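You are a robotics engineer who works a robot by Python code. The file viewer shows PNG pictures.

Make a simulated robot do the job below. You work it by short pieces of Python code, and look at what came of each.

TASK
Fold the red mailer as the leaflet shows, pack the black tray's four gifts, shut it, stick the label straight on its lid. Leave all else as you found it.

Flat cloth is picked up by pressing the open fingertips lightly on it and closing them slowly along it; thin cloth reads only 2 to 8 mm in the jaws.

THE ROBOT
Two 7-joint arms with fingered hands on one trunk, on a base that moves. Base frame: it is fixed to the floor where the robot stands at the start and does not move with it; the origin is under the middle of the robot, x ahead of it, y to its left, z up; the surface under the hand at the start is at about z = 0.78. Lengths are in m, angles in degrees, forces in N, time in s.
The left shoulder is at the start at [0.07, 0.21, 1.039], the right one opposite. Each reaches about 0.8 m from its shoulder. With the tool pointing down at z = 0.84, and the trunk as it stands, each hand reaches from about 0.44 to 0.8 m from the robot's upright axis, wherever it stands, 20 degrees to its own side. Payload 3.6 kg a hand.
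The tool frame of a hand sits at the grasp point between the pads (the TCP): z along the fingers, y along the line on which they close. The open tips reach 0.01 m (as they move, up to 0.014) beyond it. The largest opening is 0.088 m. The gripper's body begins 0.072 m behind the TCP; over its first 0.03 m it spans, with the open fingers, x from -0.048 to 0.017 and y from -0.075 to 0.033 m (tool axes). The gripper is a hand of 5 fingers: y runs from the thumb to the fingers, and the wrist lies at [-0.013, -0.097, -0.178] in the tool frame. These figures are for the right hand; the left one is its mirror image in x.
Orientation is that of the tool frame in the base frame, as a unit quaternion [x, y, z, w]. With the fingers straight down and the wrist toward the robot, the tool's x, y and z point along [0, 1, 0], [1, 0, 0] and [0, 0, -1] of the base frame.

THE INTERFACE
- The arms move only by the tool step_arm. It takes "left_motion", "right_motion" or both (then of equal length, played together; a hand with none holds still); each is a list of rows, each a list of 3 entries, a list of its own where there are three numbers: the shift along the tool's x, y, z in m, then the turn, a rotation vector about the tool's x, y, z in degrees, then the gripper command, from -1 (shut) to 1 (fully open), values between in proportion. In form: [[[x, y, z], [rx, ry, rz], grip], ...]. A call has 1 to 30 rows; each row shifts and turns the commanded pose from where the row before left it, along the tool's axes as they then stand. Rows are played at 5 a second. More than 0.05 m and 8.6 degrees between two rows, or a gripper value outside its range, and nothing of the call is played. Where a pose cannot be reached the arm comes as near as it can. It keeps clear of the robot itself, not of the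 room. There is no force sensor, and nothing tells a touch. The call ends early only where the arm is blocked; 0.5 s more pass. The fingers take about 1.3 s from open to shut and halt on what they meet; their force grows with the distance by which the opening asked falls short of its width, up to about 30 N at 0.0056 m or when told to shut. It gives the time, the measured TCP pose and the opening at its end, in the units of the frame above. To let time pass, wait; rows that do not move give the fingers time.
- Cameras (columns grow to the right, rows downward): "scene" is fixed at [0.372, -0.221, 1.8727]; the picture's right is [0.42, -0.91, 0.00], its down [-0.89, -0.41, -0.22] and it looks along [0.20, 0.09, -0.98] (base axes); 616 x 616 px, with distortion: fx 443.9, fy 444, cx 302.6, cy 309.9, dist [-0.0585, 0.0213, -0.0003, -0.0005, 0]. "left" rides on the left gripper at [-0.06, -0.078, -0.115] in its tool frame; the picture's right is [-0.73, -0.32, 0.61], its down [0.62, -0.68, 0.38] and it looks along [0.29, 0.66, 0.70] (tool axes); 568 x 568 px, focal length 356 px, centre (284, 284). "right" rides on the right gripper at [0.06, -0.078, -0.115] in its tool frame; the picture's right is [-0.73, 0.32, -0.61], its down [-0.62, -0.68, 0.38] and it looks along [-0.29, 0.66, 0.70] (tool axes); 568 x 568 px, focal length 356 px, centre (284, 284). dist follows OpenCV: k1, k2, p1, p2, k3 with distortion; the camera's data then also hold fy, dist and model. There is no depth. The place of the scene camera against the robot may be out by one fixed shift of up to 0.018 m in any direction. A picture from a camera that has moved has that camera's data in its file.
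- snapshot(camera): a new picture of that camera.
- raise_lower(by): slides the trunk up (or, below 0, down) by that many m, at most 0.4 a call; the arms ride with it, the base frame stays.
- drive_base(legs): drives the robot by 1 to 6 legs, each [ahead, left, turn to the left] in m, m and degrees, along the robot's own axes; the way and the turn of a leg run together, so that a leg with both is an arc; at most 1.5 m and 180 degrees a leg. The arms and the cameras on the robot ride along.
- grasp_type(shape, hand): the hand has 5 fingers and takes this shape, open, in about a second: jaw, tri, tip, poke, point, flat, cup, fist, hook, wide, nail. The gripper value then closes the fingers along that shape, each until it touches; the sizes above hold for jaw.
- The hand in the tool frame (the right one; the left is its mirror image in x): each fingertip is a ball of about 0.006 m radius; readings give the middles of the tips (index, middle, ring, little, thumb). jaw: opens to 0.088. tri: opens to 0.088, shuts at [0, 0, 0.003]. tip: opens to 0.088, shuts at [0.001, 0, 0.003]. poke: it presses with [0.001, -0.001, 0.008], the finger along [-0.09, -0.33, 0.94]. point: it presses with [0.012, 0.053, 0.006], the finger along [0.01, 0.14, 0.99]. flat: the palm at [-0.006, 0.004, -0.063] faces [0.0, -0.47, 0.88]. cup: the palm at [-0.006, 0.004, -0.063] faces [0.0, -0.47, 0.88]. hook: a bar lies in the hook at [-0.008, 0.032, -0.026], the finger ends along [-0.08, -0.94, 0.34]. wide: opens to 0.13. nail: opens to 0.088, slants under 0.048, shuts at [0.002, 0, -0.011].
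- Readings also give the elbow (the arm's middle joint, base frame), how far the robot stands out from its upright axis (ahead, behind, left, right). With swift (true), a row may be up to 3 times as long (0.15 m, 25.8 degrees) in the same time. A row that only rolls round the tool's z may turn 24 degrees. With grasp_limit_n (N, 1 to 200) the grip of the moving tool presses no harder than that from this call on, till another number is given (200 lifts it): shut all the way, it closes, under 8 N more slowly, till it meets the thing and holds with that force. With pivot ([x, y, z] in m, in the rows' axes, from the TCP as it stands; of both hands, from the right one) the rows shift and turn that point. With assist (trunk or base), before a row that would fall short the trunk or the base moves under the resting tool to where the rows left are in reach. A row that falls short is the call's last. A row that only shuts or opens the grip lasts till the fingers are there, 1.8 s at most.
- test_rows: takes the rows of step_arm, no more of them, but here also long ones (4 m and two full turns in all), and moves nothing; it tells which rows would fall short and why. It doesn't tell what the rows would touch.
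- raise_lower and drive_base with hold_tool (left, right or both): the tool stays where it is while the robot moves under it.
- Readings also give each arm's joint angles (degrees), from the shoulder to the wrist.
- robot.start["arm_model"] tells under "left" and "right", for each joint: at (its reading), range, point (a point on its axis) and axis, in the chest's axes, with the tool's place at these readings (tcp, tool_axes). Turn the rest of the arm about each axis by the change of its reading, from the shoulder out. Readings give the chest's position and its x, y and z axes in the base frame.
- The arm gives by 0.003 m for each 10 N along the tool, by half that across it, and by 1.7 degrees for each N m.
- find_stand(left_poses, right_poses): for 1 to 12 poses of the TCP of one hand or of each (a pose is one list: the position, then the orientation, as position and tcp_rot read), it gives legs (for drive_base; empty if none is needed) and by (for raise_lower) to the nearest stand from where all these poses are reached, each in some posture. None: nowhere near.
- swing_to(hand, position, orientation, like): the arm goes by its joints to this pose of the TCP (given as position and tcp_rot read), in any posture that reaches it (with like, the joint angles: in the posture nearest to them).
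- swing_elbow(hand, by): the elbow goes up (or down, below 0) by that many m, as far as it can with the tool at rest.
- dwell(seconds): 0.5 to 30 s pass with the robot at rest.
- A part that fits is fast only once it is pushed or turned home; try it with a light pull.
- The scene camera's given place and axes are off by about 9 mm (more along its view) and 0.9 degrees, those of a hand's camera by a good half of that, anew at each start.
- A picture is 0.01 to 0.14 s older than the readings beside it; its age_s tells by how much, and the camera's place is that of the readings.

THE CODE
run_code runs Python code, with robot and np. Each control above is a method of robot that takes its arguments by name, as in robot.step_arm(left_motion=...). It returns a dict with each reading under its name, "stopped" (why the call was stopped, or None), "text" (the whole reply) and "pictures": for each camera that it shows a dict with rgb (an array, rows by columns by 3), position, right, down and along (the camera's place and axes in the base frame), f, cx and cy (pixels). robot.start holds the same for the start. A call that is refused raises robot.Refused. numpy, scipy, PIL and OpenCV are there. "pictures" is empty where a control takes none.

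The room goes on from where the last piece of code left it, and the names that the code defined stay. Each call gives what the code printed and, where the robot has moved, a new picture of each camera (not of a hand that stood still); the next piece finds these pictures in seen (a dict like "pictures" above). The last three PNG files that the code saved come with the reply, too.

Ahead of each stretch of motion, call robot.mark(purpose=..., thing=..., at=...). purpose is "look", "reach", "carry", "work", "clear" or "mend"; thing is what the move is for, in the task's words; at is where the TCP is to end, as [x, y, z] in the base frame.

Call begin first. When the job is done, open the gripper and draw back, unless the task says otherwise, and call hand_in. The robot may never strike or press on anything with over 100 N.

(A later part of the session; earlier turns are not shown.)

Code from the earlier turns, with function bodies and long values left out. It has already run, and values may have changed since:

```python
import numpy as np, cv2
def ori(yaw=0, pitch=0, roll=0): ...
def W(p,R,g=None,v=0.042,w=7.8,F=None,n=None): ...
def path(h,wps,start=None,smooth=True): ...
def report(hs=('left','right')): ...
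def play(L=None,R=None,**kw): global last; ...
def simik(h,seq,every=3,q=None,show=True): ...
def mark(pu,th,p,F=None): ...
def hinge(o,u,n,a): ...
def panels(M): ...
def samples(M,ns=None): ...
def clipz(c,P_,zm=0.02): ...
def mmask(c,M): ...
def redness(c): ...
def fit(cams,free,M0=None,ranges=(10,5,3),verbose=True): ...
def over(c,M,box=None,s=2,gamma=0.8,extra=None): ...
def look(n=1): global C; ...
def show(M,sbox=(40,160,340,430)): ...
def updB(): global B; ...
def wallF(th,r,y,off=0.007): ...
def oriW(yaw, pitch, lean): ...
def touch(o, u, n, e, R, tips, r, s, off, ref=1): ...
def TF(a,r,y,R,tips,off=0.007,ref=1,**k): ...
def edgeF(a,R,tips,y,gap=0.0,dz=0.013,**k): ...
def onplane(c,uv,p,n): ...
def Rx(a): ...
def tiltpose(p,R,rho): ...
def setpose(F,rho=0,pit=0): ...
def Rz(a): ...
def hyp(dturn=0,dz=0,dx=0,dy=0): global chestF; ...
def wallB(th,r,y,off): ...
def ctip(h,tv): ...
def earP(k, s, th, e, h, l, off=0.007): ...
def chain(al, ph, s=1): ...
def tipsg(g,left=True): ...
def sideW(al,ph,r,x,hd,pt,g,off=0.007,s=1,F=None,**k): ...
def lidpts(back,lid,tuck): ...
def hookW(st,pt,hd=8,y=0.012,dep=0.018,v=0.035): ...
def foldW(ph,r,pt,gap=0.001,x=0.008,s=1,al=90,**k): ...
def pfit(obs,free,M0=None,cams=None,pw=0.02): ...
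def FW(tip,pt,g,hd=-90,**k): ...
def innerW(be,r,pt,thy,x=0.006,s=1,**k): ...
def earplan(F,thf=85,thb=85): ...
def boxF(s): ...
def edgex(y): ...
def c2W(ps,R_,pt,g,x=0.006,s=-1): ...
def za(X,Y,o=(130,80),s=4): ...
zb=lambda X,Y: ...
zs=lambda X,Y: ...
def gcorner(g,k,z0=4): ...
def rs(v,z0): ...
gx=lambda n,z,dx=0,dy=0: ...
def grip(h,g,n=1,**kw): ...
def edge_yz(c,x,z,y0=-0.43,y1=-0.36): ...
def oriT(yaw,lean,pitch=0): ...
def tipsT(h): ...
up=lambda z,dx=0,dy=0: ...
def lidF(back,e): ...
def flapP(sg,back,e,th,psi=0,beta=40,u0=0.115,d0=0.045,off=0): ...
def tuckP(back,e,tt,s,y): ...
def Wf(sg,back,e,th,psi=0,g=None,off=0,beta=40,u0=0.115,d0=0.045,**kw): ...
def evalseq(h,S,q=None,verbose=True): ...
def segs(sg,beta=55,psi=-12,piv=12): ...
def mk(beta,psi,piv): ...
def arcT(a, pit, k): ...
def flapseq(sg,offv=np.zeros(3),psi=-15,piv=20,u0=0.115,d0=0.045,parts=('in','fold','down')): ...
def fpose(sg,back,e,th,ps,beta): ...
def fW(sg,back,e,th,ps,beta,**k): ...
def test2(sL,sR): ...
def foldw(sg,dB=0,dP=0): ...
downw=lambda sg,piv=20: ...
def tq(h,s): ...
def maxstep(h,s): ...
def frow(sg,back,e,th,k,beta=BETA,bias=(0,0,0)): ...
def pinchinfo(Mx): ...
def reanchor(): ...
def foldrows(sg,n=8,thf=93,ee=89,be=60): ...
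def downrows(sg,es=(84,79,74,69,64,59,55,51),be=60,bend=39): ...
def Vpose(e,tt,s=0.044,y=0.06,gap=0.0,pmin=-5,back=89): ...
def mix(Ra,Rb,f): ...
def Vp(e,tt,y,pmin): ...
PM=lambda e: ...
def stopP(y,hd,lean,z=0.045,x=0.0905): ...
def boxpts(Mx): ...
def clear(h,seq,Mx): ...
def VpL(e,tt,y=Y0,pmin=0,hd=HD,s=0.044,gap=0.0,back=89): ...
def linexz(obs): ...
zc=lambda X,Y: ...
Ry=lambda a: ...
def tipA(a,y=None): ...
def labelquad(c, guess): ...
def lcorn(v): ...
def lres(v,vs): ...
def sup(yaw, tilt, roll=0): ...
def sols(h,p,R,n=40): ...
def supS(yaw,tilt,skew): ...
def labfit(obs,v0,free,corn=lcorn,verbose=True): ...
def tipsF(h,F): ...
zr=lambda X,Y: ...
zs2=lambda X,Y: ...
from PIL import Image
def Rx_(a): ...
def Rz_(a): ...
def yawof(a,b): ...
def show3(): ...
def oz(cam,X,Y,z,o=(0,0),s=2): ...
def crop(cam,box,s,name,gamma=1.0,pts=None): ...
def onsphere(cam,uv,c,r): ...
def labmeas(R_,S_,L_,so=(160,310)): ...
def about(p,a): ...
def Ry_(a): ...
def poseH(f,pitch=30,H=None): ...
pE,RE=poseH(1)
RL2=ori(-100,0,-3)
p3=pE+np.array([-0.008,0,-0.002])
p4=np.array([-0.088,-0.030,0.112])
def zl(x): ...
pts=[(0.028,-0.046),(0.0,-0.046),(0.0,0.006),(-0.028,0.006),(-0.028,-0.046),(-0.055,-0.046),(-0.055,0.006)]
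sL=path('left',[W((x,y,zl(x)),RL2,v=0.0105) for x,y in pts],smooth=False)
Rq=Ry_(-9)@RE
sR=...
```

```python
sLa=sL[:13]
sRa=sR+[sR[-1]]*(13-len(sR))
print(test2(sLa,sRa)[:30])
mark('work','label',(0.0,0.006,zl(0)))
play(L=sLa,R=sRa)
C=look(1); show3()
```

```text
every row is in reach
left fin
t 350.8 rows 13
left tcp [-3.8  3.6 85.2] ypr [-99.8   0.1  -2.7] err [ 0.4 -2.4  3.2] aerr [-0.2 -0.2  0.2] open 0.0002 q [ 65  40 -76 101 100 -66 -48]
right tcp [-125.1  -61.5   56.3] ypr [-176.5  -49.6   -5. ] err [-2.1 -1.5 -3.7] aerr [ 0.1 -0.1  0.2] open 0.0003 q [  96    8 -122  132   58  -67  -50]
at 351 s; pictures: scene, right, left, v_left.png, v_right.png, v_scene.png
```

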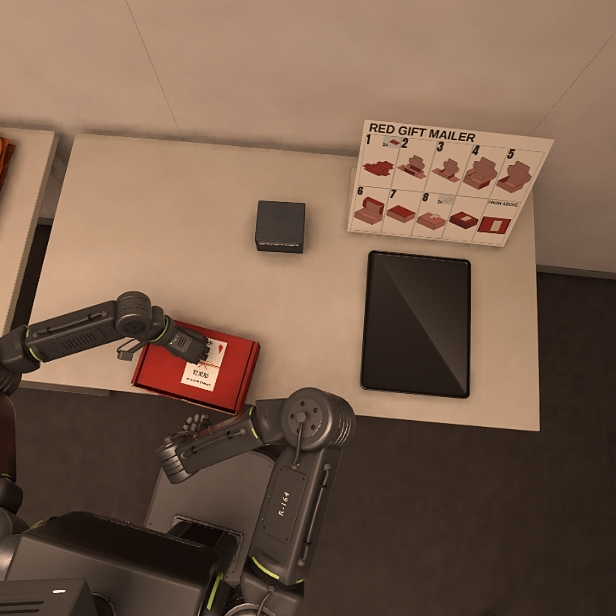

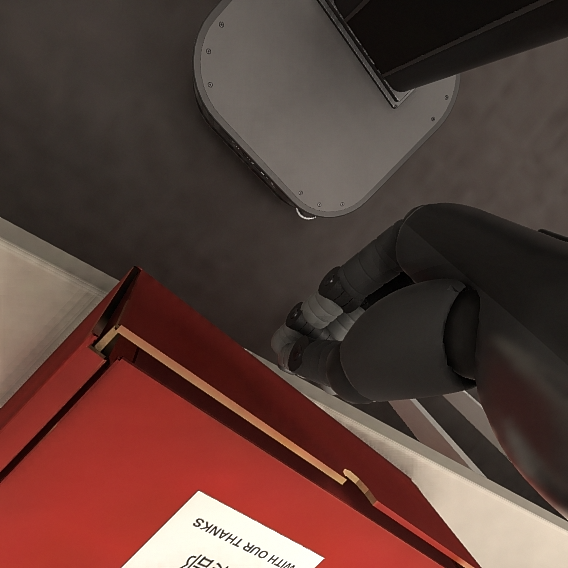

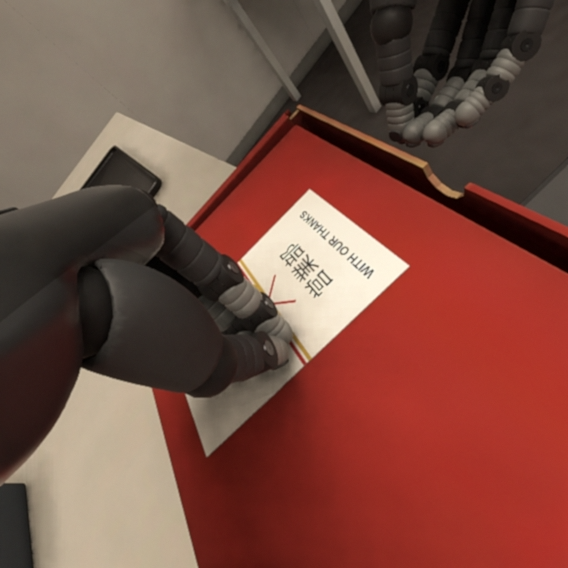

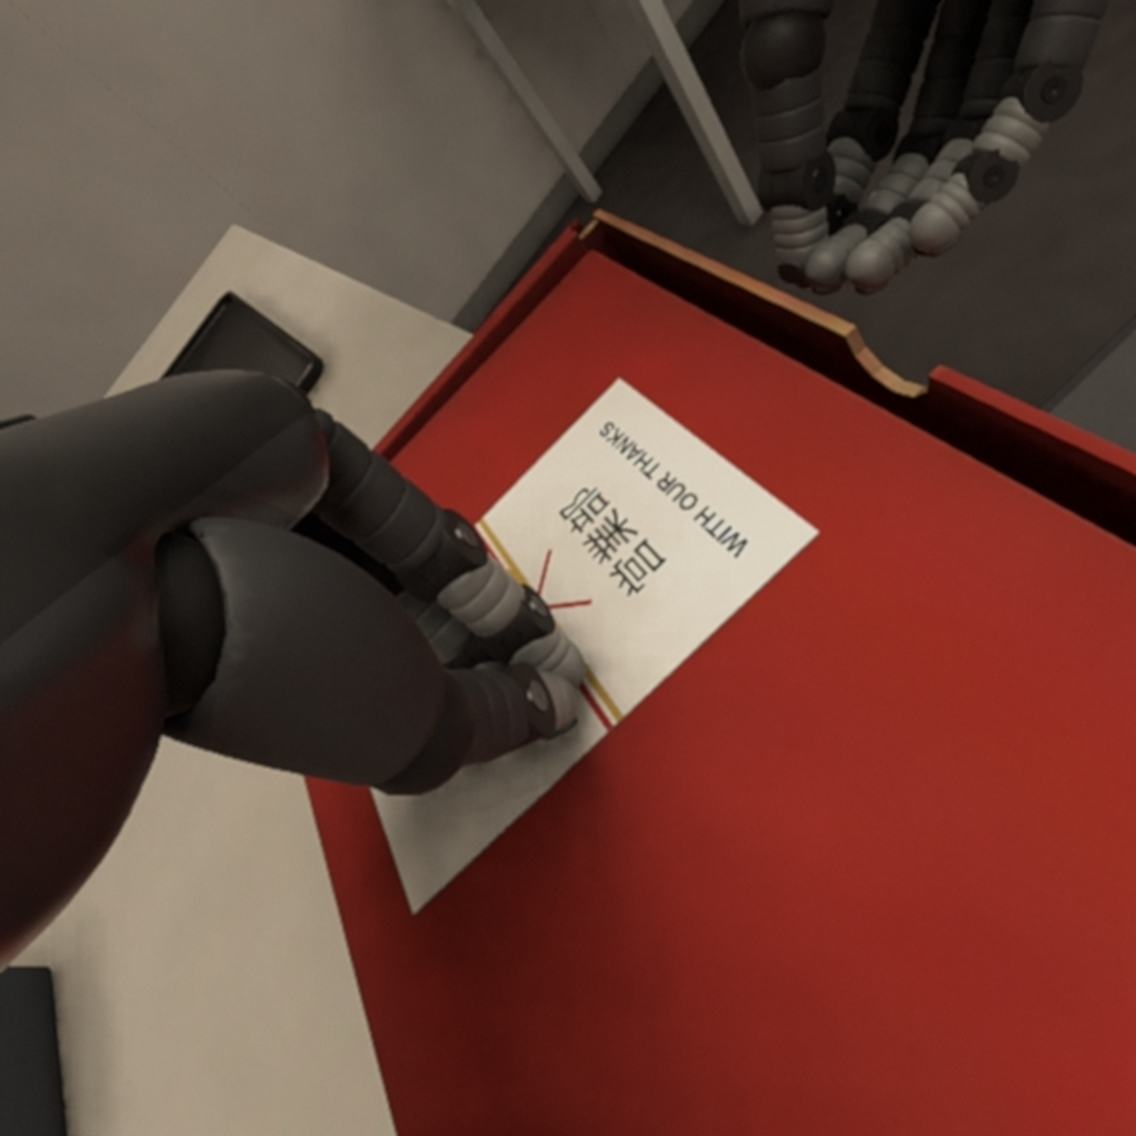

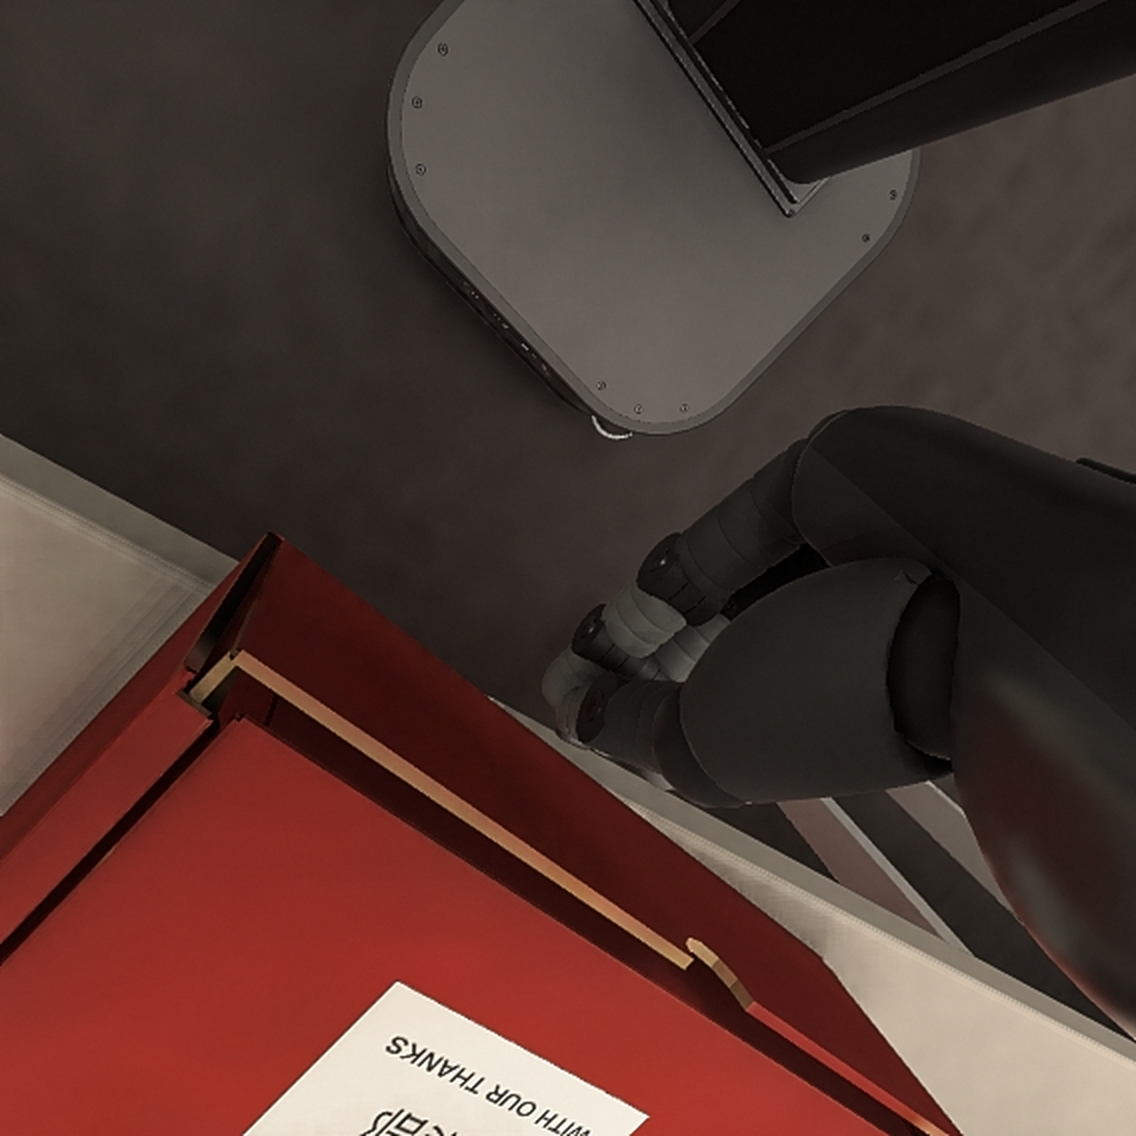

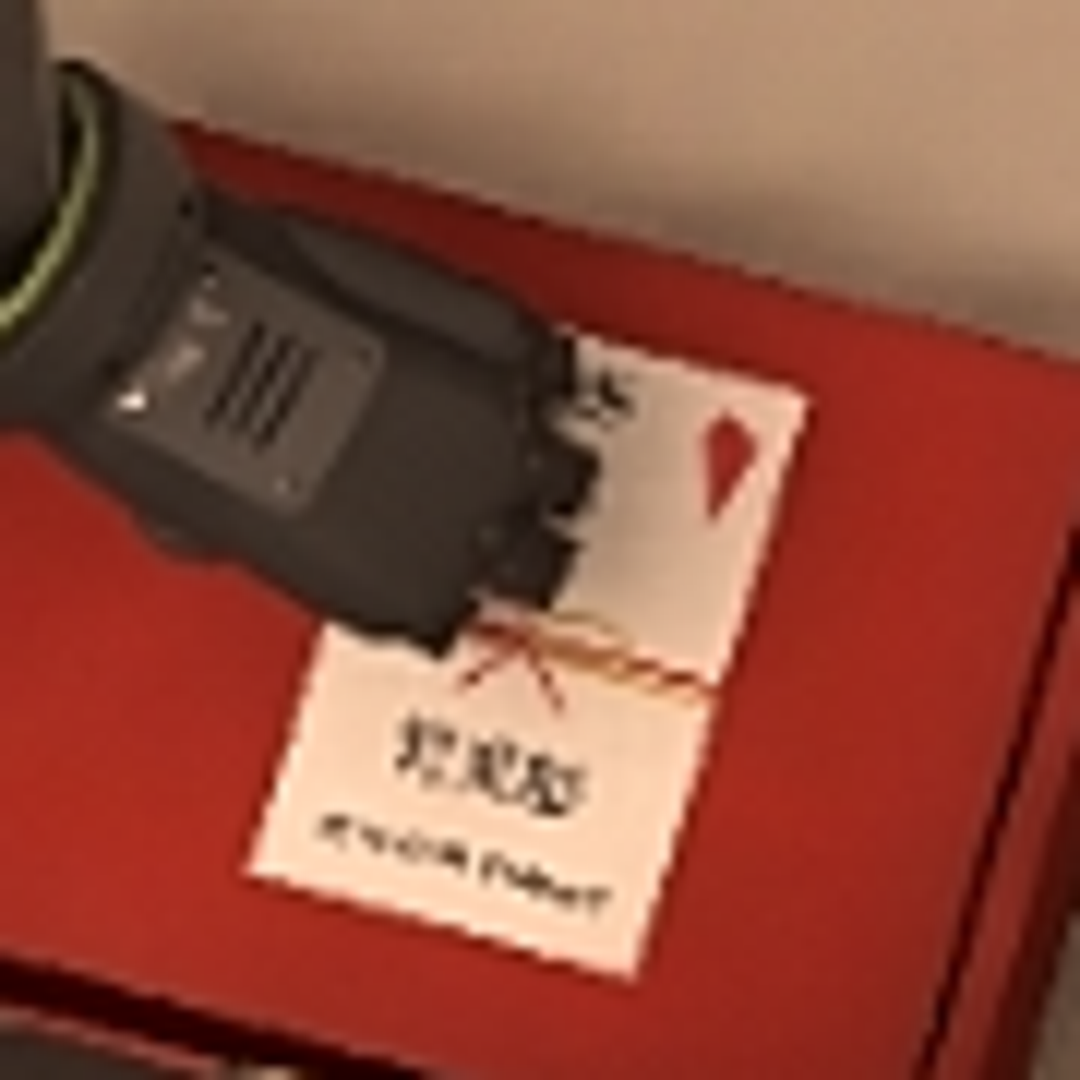

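```python
pts=[(-0.028,0.006),(-0.028,-0.047),(-0.055,-0.047),(-0.055,0.007)]
sLb=path('left',[W((x,y,zl(x)-0.0004),RL2,v=0.0105) for x,y in pts],smooth=False)
print(len(sLb),tq('left',sLb)[:30])
mark('work','label',(-0.055,0.007,zl(-0.055)))
play(L=sLb)
C=look(1); show3()
```

```text
16 every row is in reach
left fin
t 354.5 rows 16
left tcp [-54.9   6.5  83.5] ypr [-99.9   0.1  -2.7] err [ 0.1 -0.5  3.5] aerr [-0.2 -0.2  0.1] open 0.0002 q [ 64  46 -79 113  97 -62 -42]
at 355 s; pictures: scene, left, v_left.png, v_right.png, v_scene.png
```

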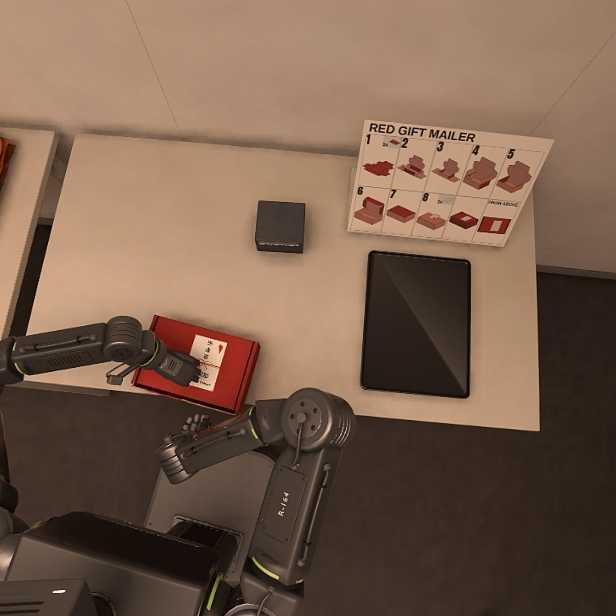

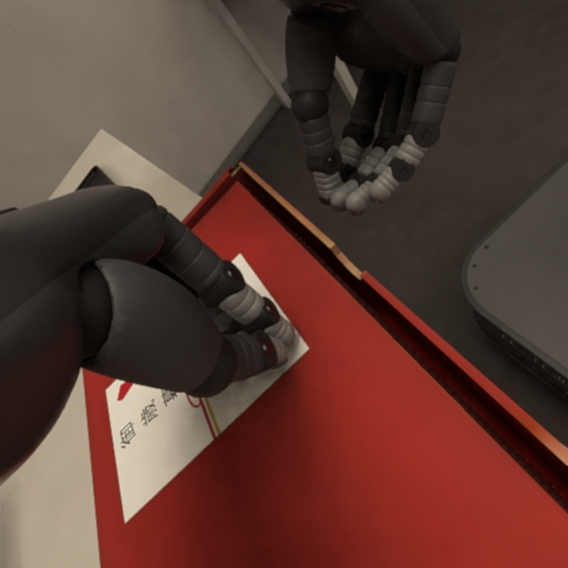

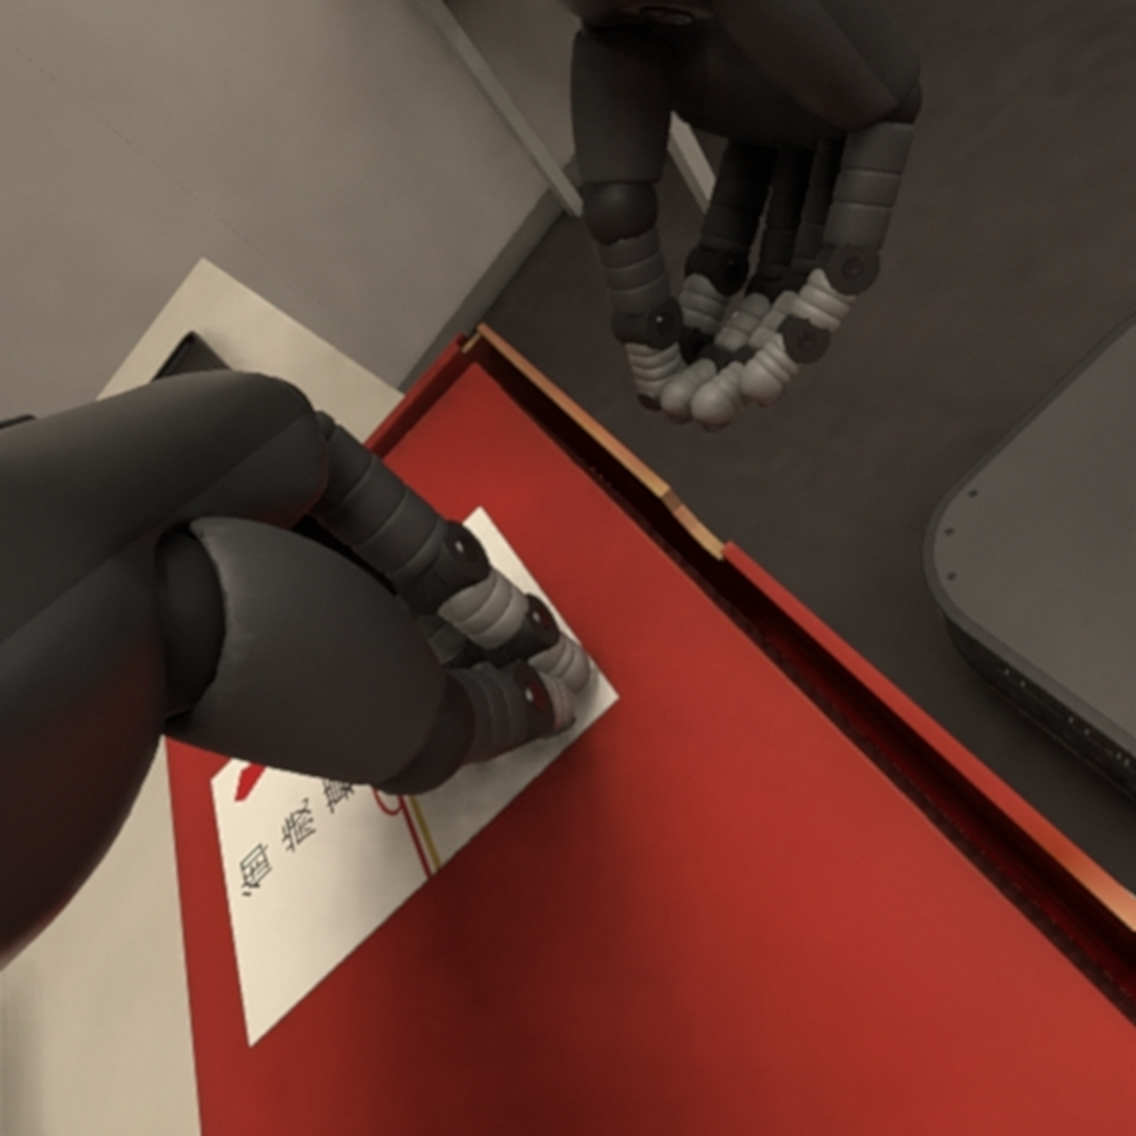

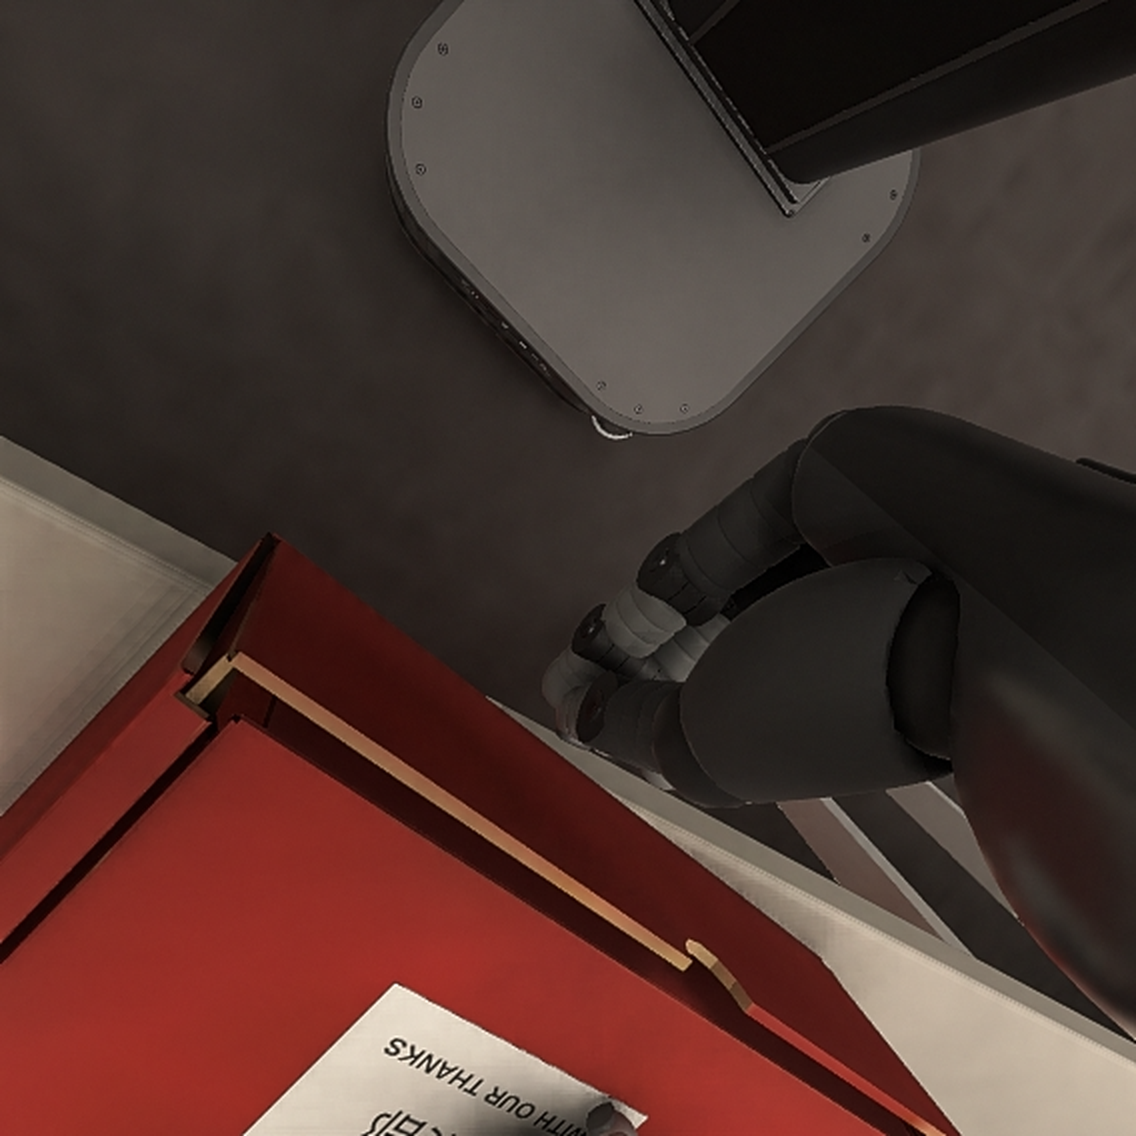

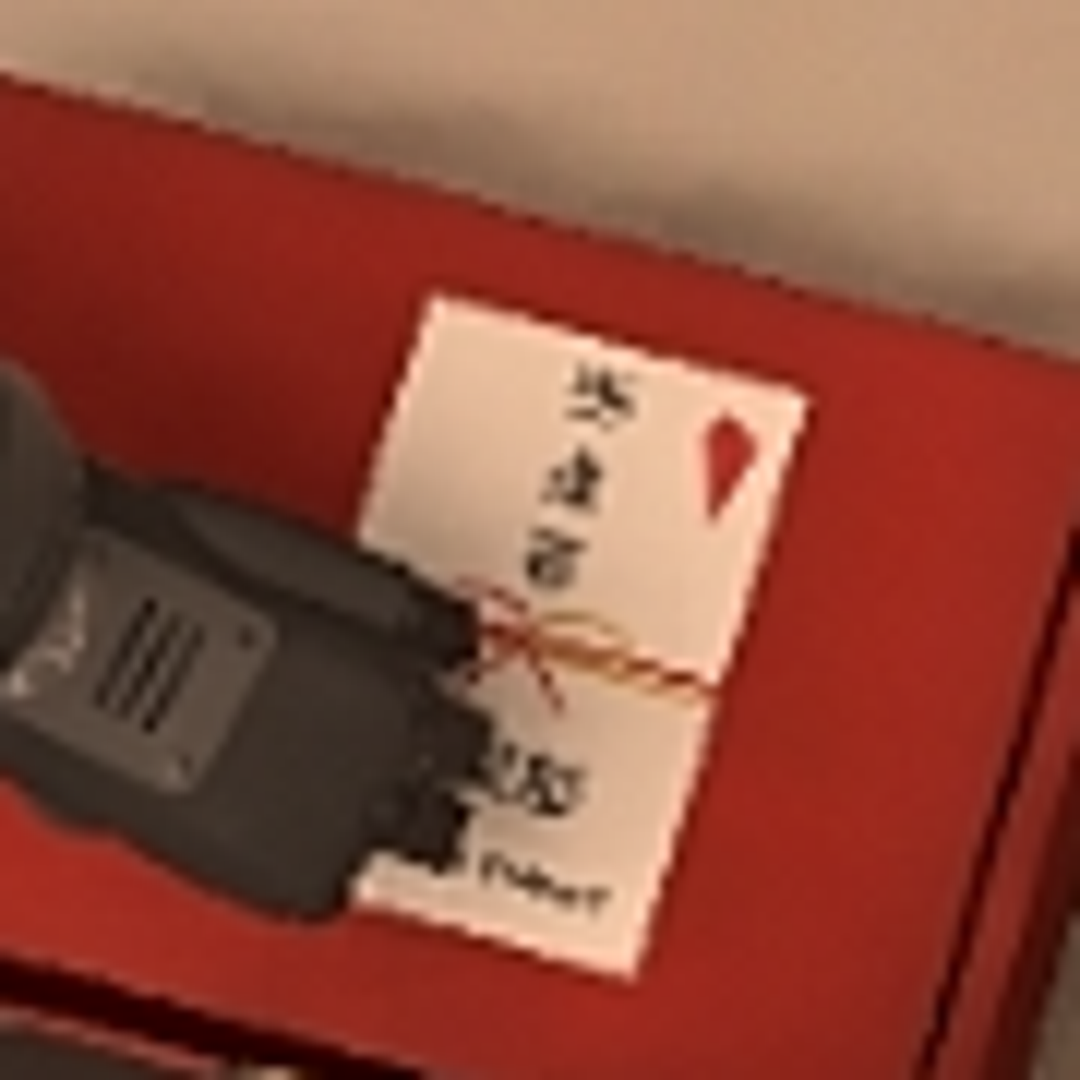

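```python
RLe=ori(-75,0,0)
sL=path('left',[W((-0.055,0.010,0.098),RL2,n=1),W((-0.052,0.035,0.125),mix(RL2,RLe,0.15),g=-0.6,n=1),W((-0.040,0.110,0.175),mix(RL2,RLe,0.6),g=0.3,n=3),W((-0.030,0.185,0.205),RLe,g=1,n=3)],smooth=False)
print(len(sL),tq('left',sL)[:40]); simik('left',sL,2)
sR=path('right',[W((-0.123,-0.060,0.060),Rq,n=1),W((-0.110,-0.058,0.059),Rq,n=1),W((-0.068,-0.052,0.059),Rq,n=6)],smooth=False)
print(len(sR),tq('right',sR)[:40]); simik('right',sR,2)
print(test2(sL,sR)[:40])
```

```text
8 every row is in reach
left fingertips at
0 [ 68.  47. -80. 113. 100. -62. -42.] e0.0 a0.0 m18 elb [-170.  350.  285.] wr [-17. 102. 275.]
2 [ 73.  57. -79. 117. 105. -62. -39.] e0.0 a0.0 m18 elb [-202.  388.  319.] wr [-25. 155. 319.]
4 [ 78.  66. -79. 119. 109. -63. -39.] e0.0 a0.0 m17 elb [-239.  414.  342.] wr [-32. 207. 353.]
6 [ 81.  74. -78. 117. 112. -64. -41.] e0.0 a0.0 m16 elb [-274.  431.  356.] wr [-39. 257. 373.]
7 [ 82.  77. -78. 116. 114. -65. -42.] e0.0 a0.0 m15 elb [-290.  437.  361.] wr [-43. 282. 383.]
min margin 15.7 bad 0
8 every row is in reach
right fingertips a
0 [  97.    8. -122.  131.   60.  -66.  -51.] e0.0 a0.0 m13 elb [ -69. -290.  391.] wr [-195.  -67.  250.]
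2 [  97.    9. -121.  128.   62.  -65.  -55.] e0.0 a0.0 m16 elb [ -69. -297.  391.] wr [-175.  -64.  249.]
4 [  97.   10. -120.  125.   63.  -64.  -59.] e0.0 a0.0 m16 elb [ -69. -303.  388.] wr [-161.  -62.  249.]
6 [  96.   11. -120.  123.   64.  -64.  -62.] e0.0 a0.0 m17 elb [ -69. -307.  385.] wr [-147.  -60.  249.]
7 [  96.   11. -119.  122.   65.  -64.  -64.] e0.0 a0.0 m17 elb [ -69. -309.  384.] wr [-140.  -59.  249.]
min margin 13.0 bad 0
every row is in reach
left fingertips at
at 355 s; pictures: scene
```

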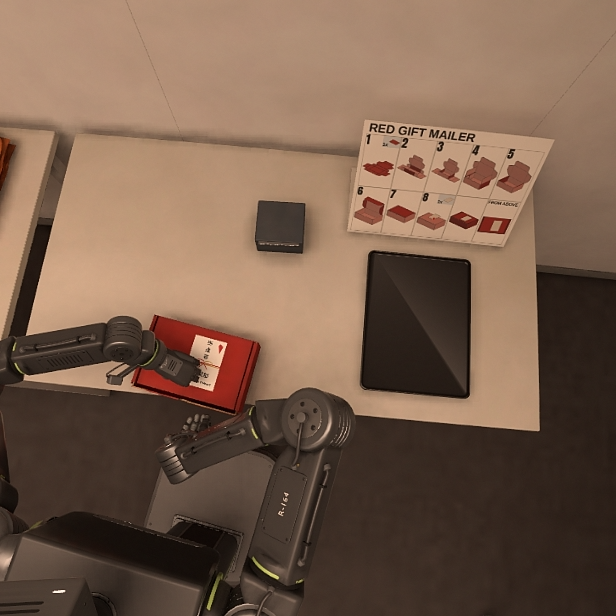

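```python
mark('mend','red mailer',(-0.068,-0.052,0.059))
play(L=sL,R=sR)
C=look(1)
for k in ('left','right'):
    Image.fromarray(C[k]['rgb']).resize((1136,1136),Image.LANCZOS).save(f'/tmp/v_{k}.png')
crop('scene',(110,280,290,440),6,'v_scene')
```

```text
t 357.4 rows 8
left tcp [-30.9 186.5 206. ] ypr [-74.8  -0.2  -0.3] err [-0.9  1.5  1. ] aerr [0.1 0.3 0.2] open 0.0839 q [ 71  77 -65 117 112 -68 -39]
right tcp [-67.4 -53.9  55.6] ypr [-176.5  -49.6   -5. ] err [ 0.6 -1.9 -3.4] aerr [ 0.1 -0.1  0.2] open 0.0003 q [  95   12 -120  123   63  -64  -63]
at 357 s; pictures: scene, right, left, v_left.png, v_right.png, v_scene.png
```

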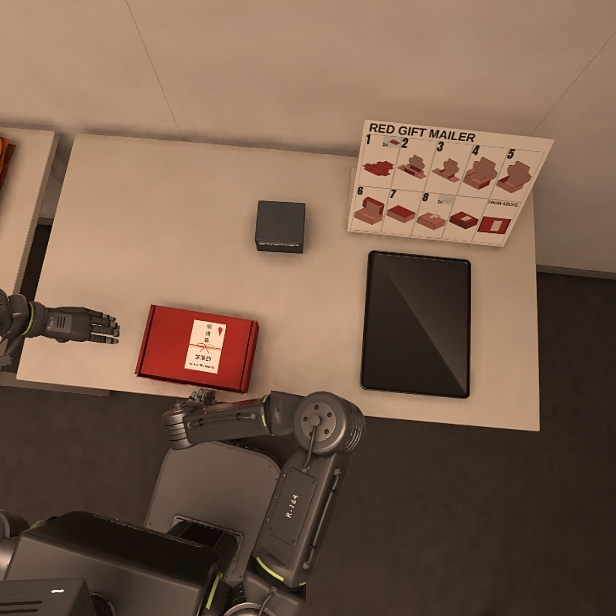

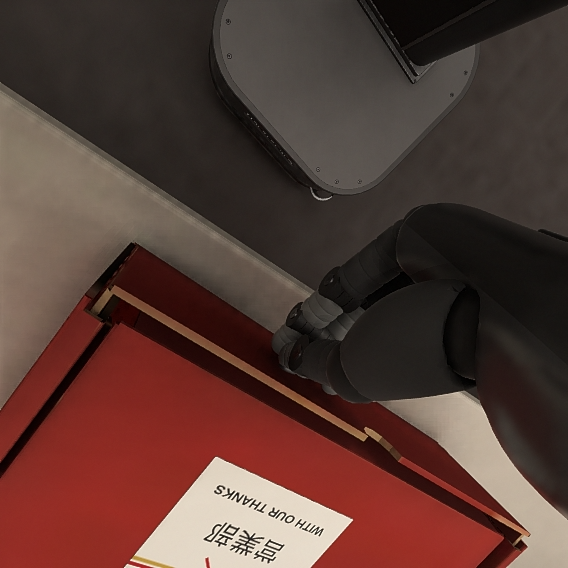

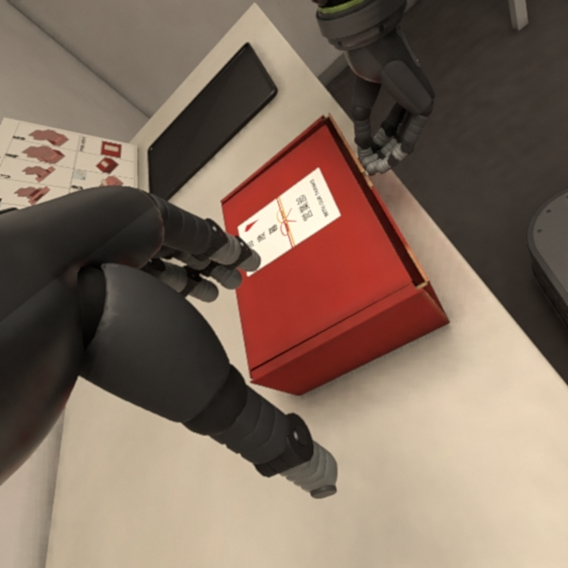

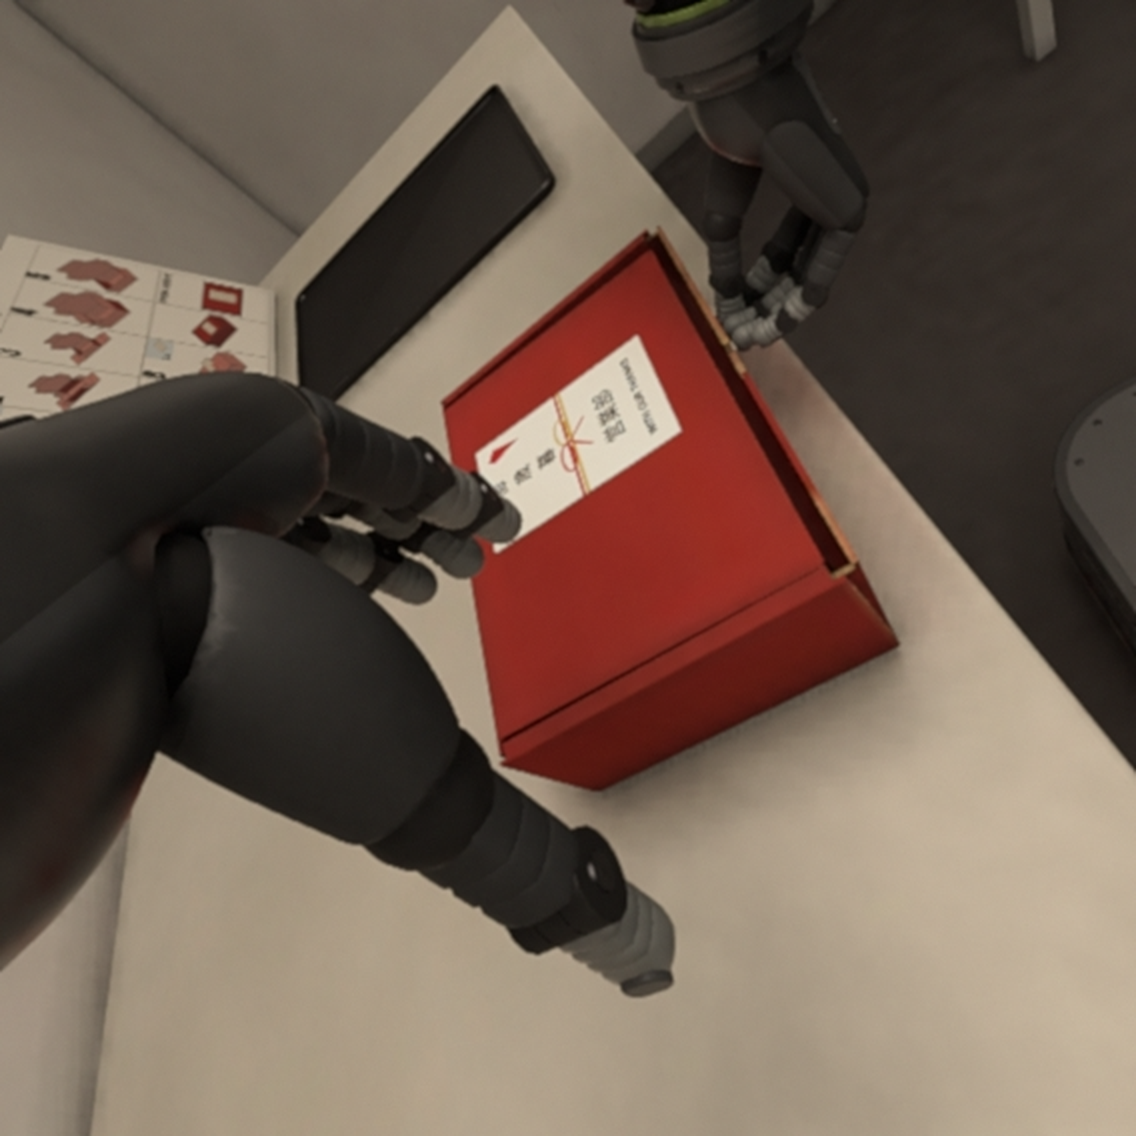

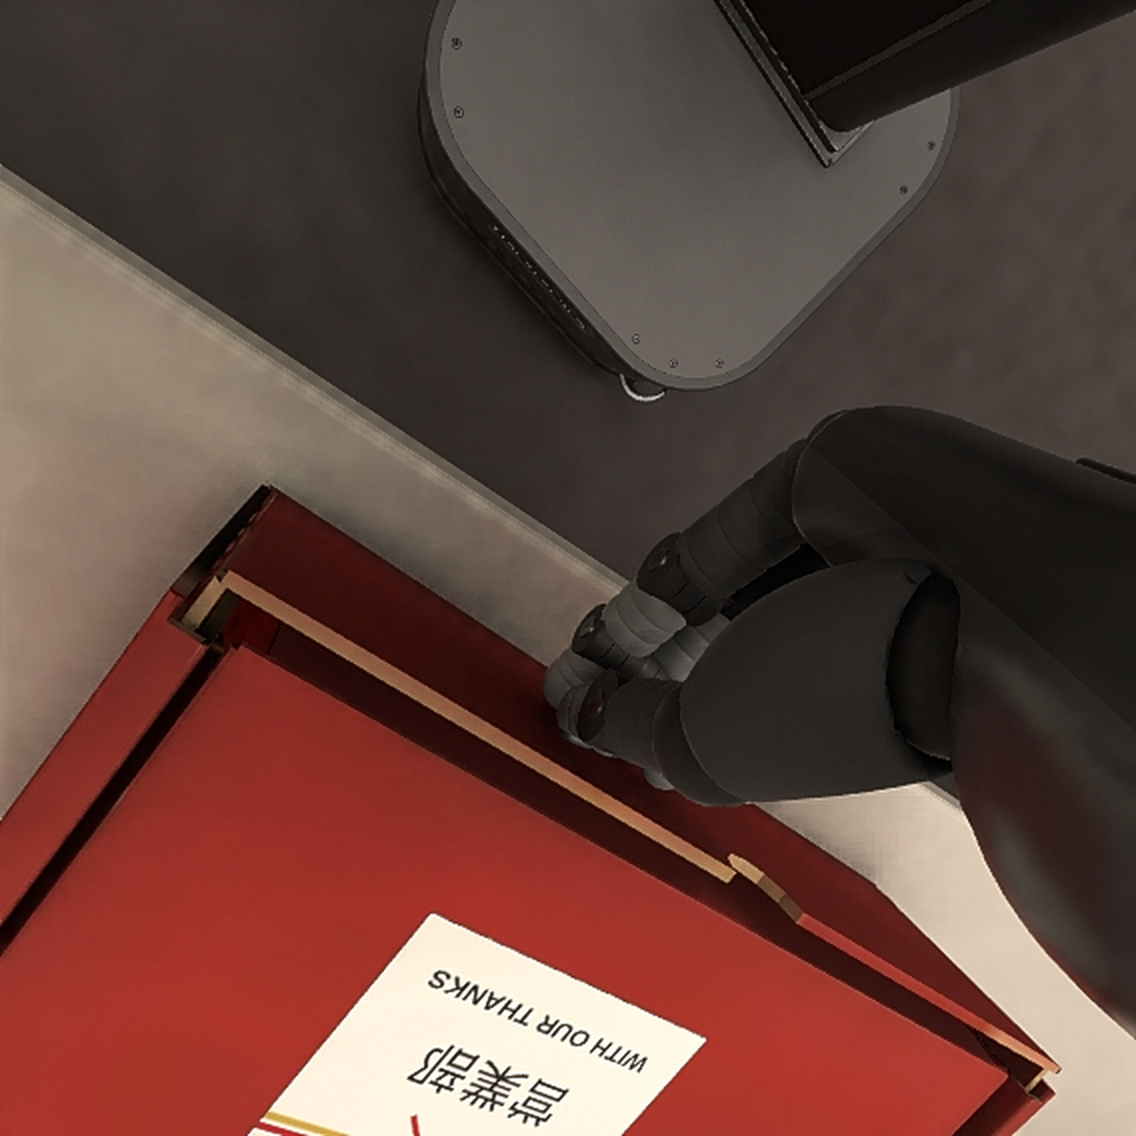

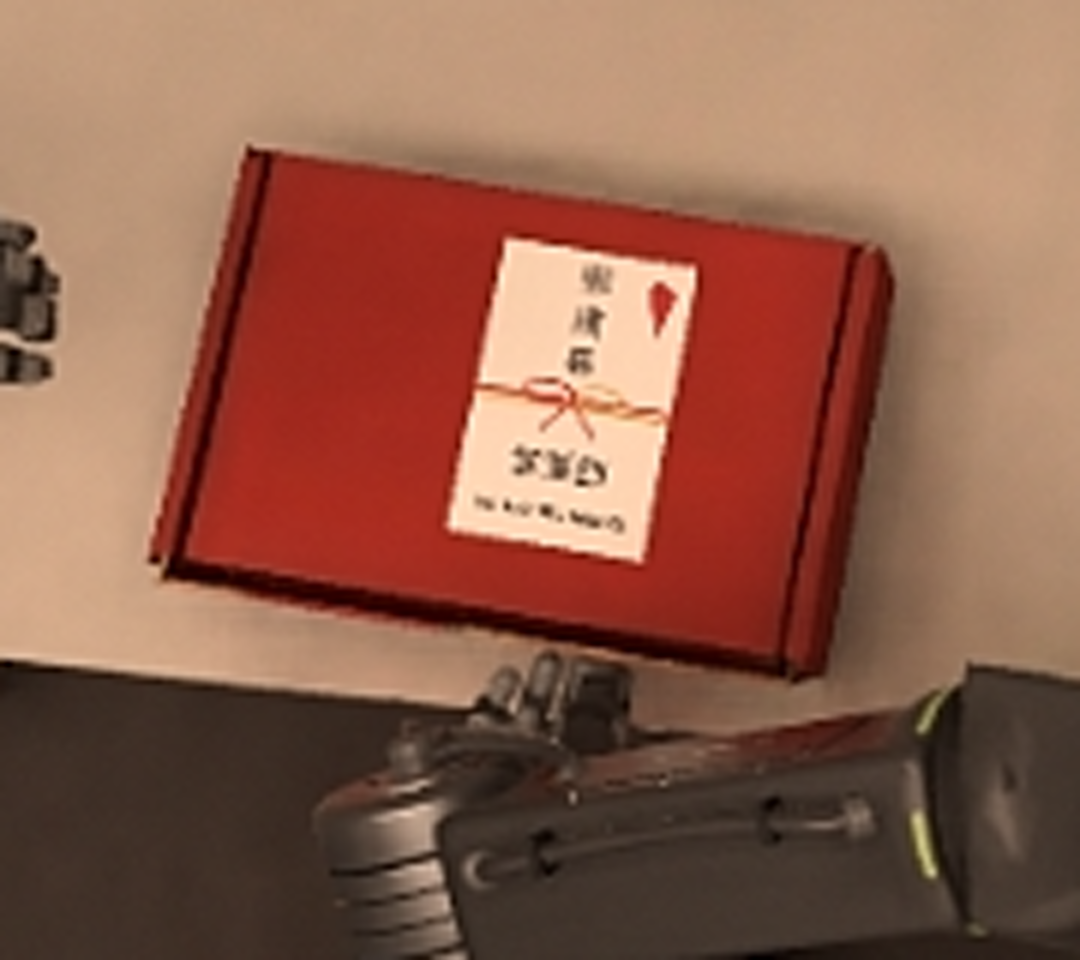

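```python
Rf=Ry_(18)@Rq
sR=path('right',[W((-0.085,-0.055,0.062),Rq,n=1),W((-0.108,-0.062,0.085),mix(Rq,Rf,0.25),g=-0.7,n=1),W((-0.118,-0.078,0.150),mix(Rq,Rf,0.7),g=0.3,n=3),W((-0.115,-0.095,0.190),Rf,g=1,n=3)],smooth=False)
print(len(sR),tq('right',sR)[:40]); simik('right',sR,1)
```

```text
8 every row is in reach
right fingertips a
0 [  96.   11. -119.  125.   63.  -65.  -60.] e0.0 a0.0 m16 elb [ -69. -307.  387.] wr [-157.  -62.  252.]
1 [ 100.   13. -117.  130.   71.  -64.  -61.] e0.0 a0.0 m14 elb [ -72. -315.  409.] wr [-165.  -69.  280.]
2 [ 104.   15. -115.  131.   79.  -62.  -65.] e0.0 a0.0 m13 elb [ -77. -326.  429.] wr [-159.  -75.  304.]
3 [ 107.   17. -113.  131.   86.  -62.  -69.] e0.0 a0.0 m12 elb [ -84. -338.  447.] wr [-153.  -80.  328.]
4 [ 111.   20. -111.  132.   94.  -62.  -73.] e0.0 a0.0 m12 elb [ -91. -350.  463.] wr [-147.  -85.  351.]
5 [ 112.   22. -110.  131.   99.  -62.  -77.] e0.0 a0.0 m12 elb [ -97. -361.  471.] wr [-140.  -91.  365.]
6 [ 114.   24. -110.  131.  104.  -63.  -81.] e0.0 a0.0 m13 elb [-103. -370.  478.] wr [-132.  -97.  379.]
7 [ 116.   25. -109.  130.  109.  -64.  -85.] e0.0 a0.0 m14 elb [-109. -380.  485.] wr [-125. -102.  393.]
min margin 12.3 bad 0
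at 357 s; pictures: scene
```

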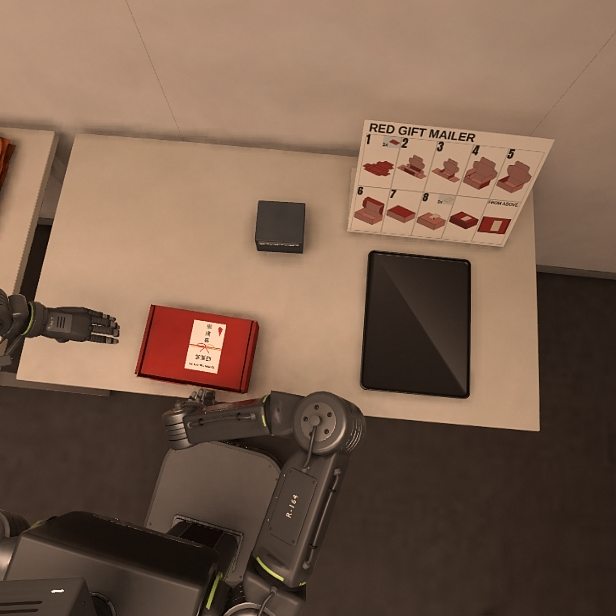

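```python
mark('clear','red mailer',(-0.115,-0.095,0.190))
play(R=sR)
C=look(1)
Image.fromarray(C['right']['rgb']).resize((1136,1136),Image.LANCZOS).save('/tmp/v_right.png')
crop('scene',(110,280,290,440),6,'v_scene')
crop('scene',(340,115,560,255),6,'v_leaf')
report()
```

```text
t 359.5 rows 8
right tcp [-115.5  -98.   185.3] ypr [-178.   -31.6   -5.6] err [-0.5 -3.  -4.7] aerr [-0.  -0.1  0.4] open 0.0802 q [ 111   27 -105  131  106  -68  -83]
left tcp [-30.7 186.6 205.9] ypr [-74.8  -0.2  -0.3] err [-0.7  1.6  0.9] aerr [0.1 0.3 0.2] open 0.0814 q [ 71  77 -65 117 112 -68 -40]
right tcp [-115.5  -98.   185.3] ypr [-178.   -31.6   -5.6] err [-0.5 -3.  -4.7] aerr [-0.  -0.1  0.4] open 0.0802 q [ 111   27 -105  131  106  -68  -83]
at 362 s; pictures: scene, right, v_right.png, v_scene.png, v_leaf.png
```

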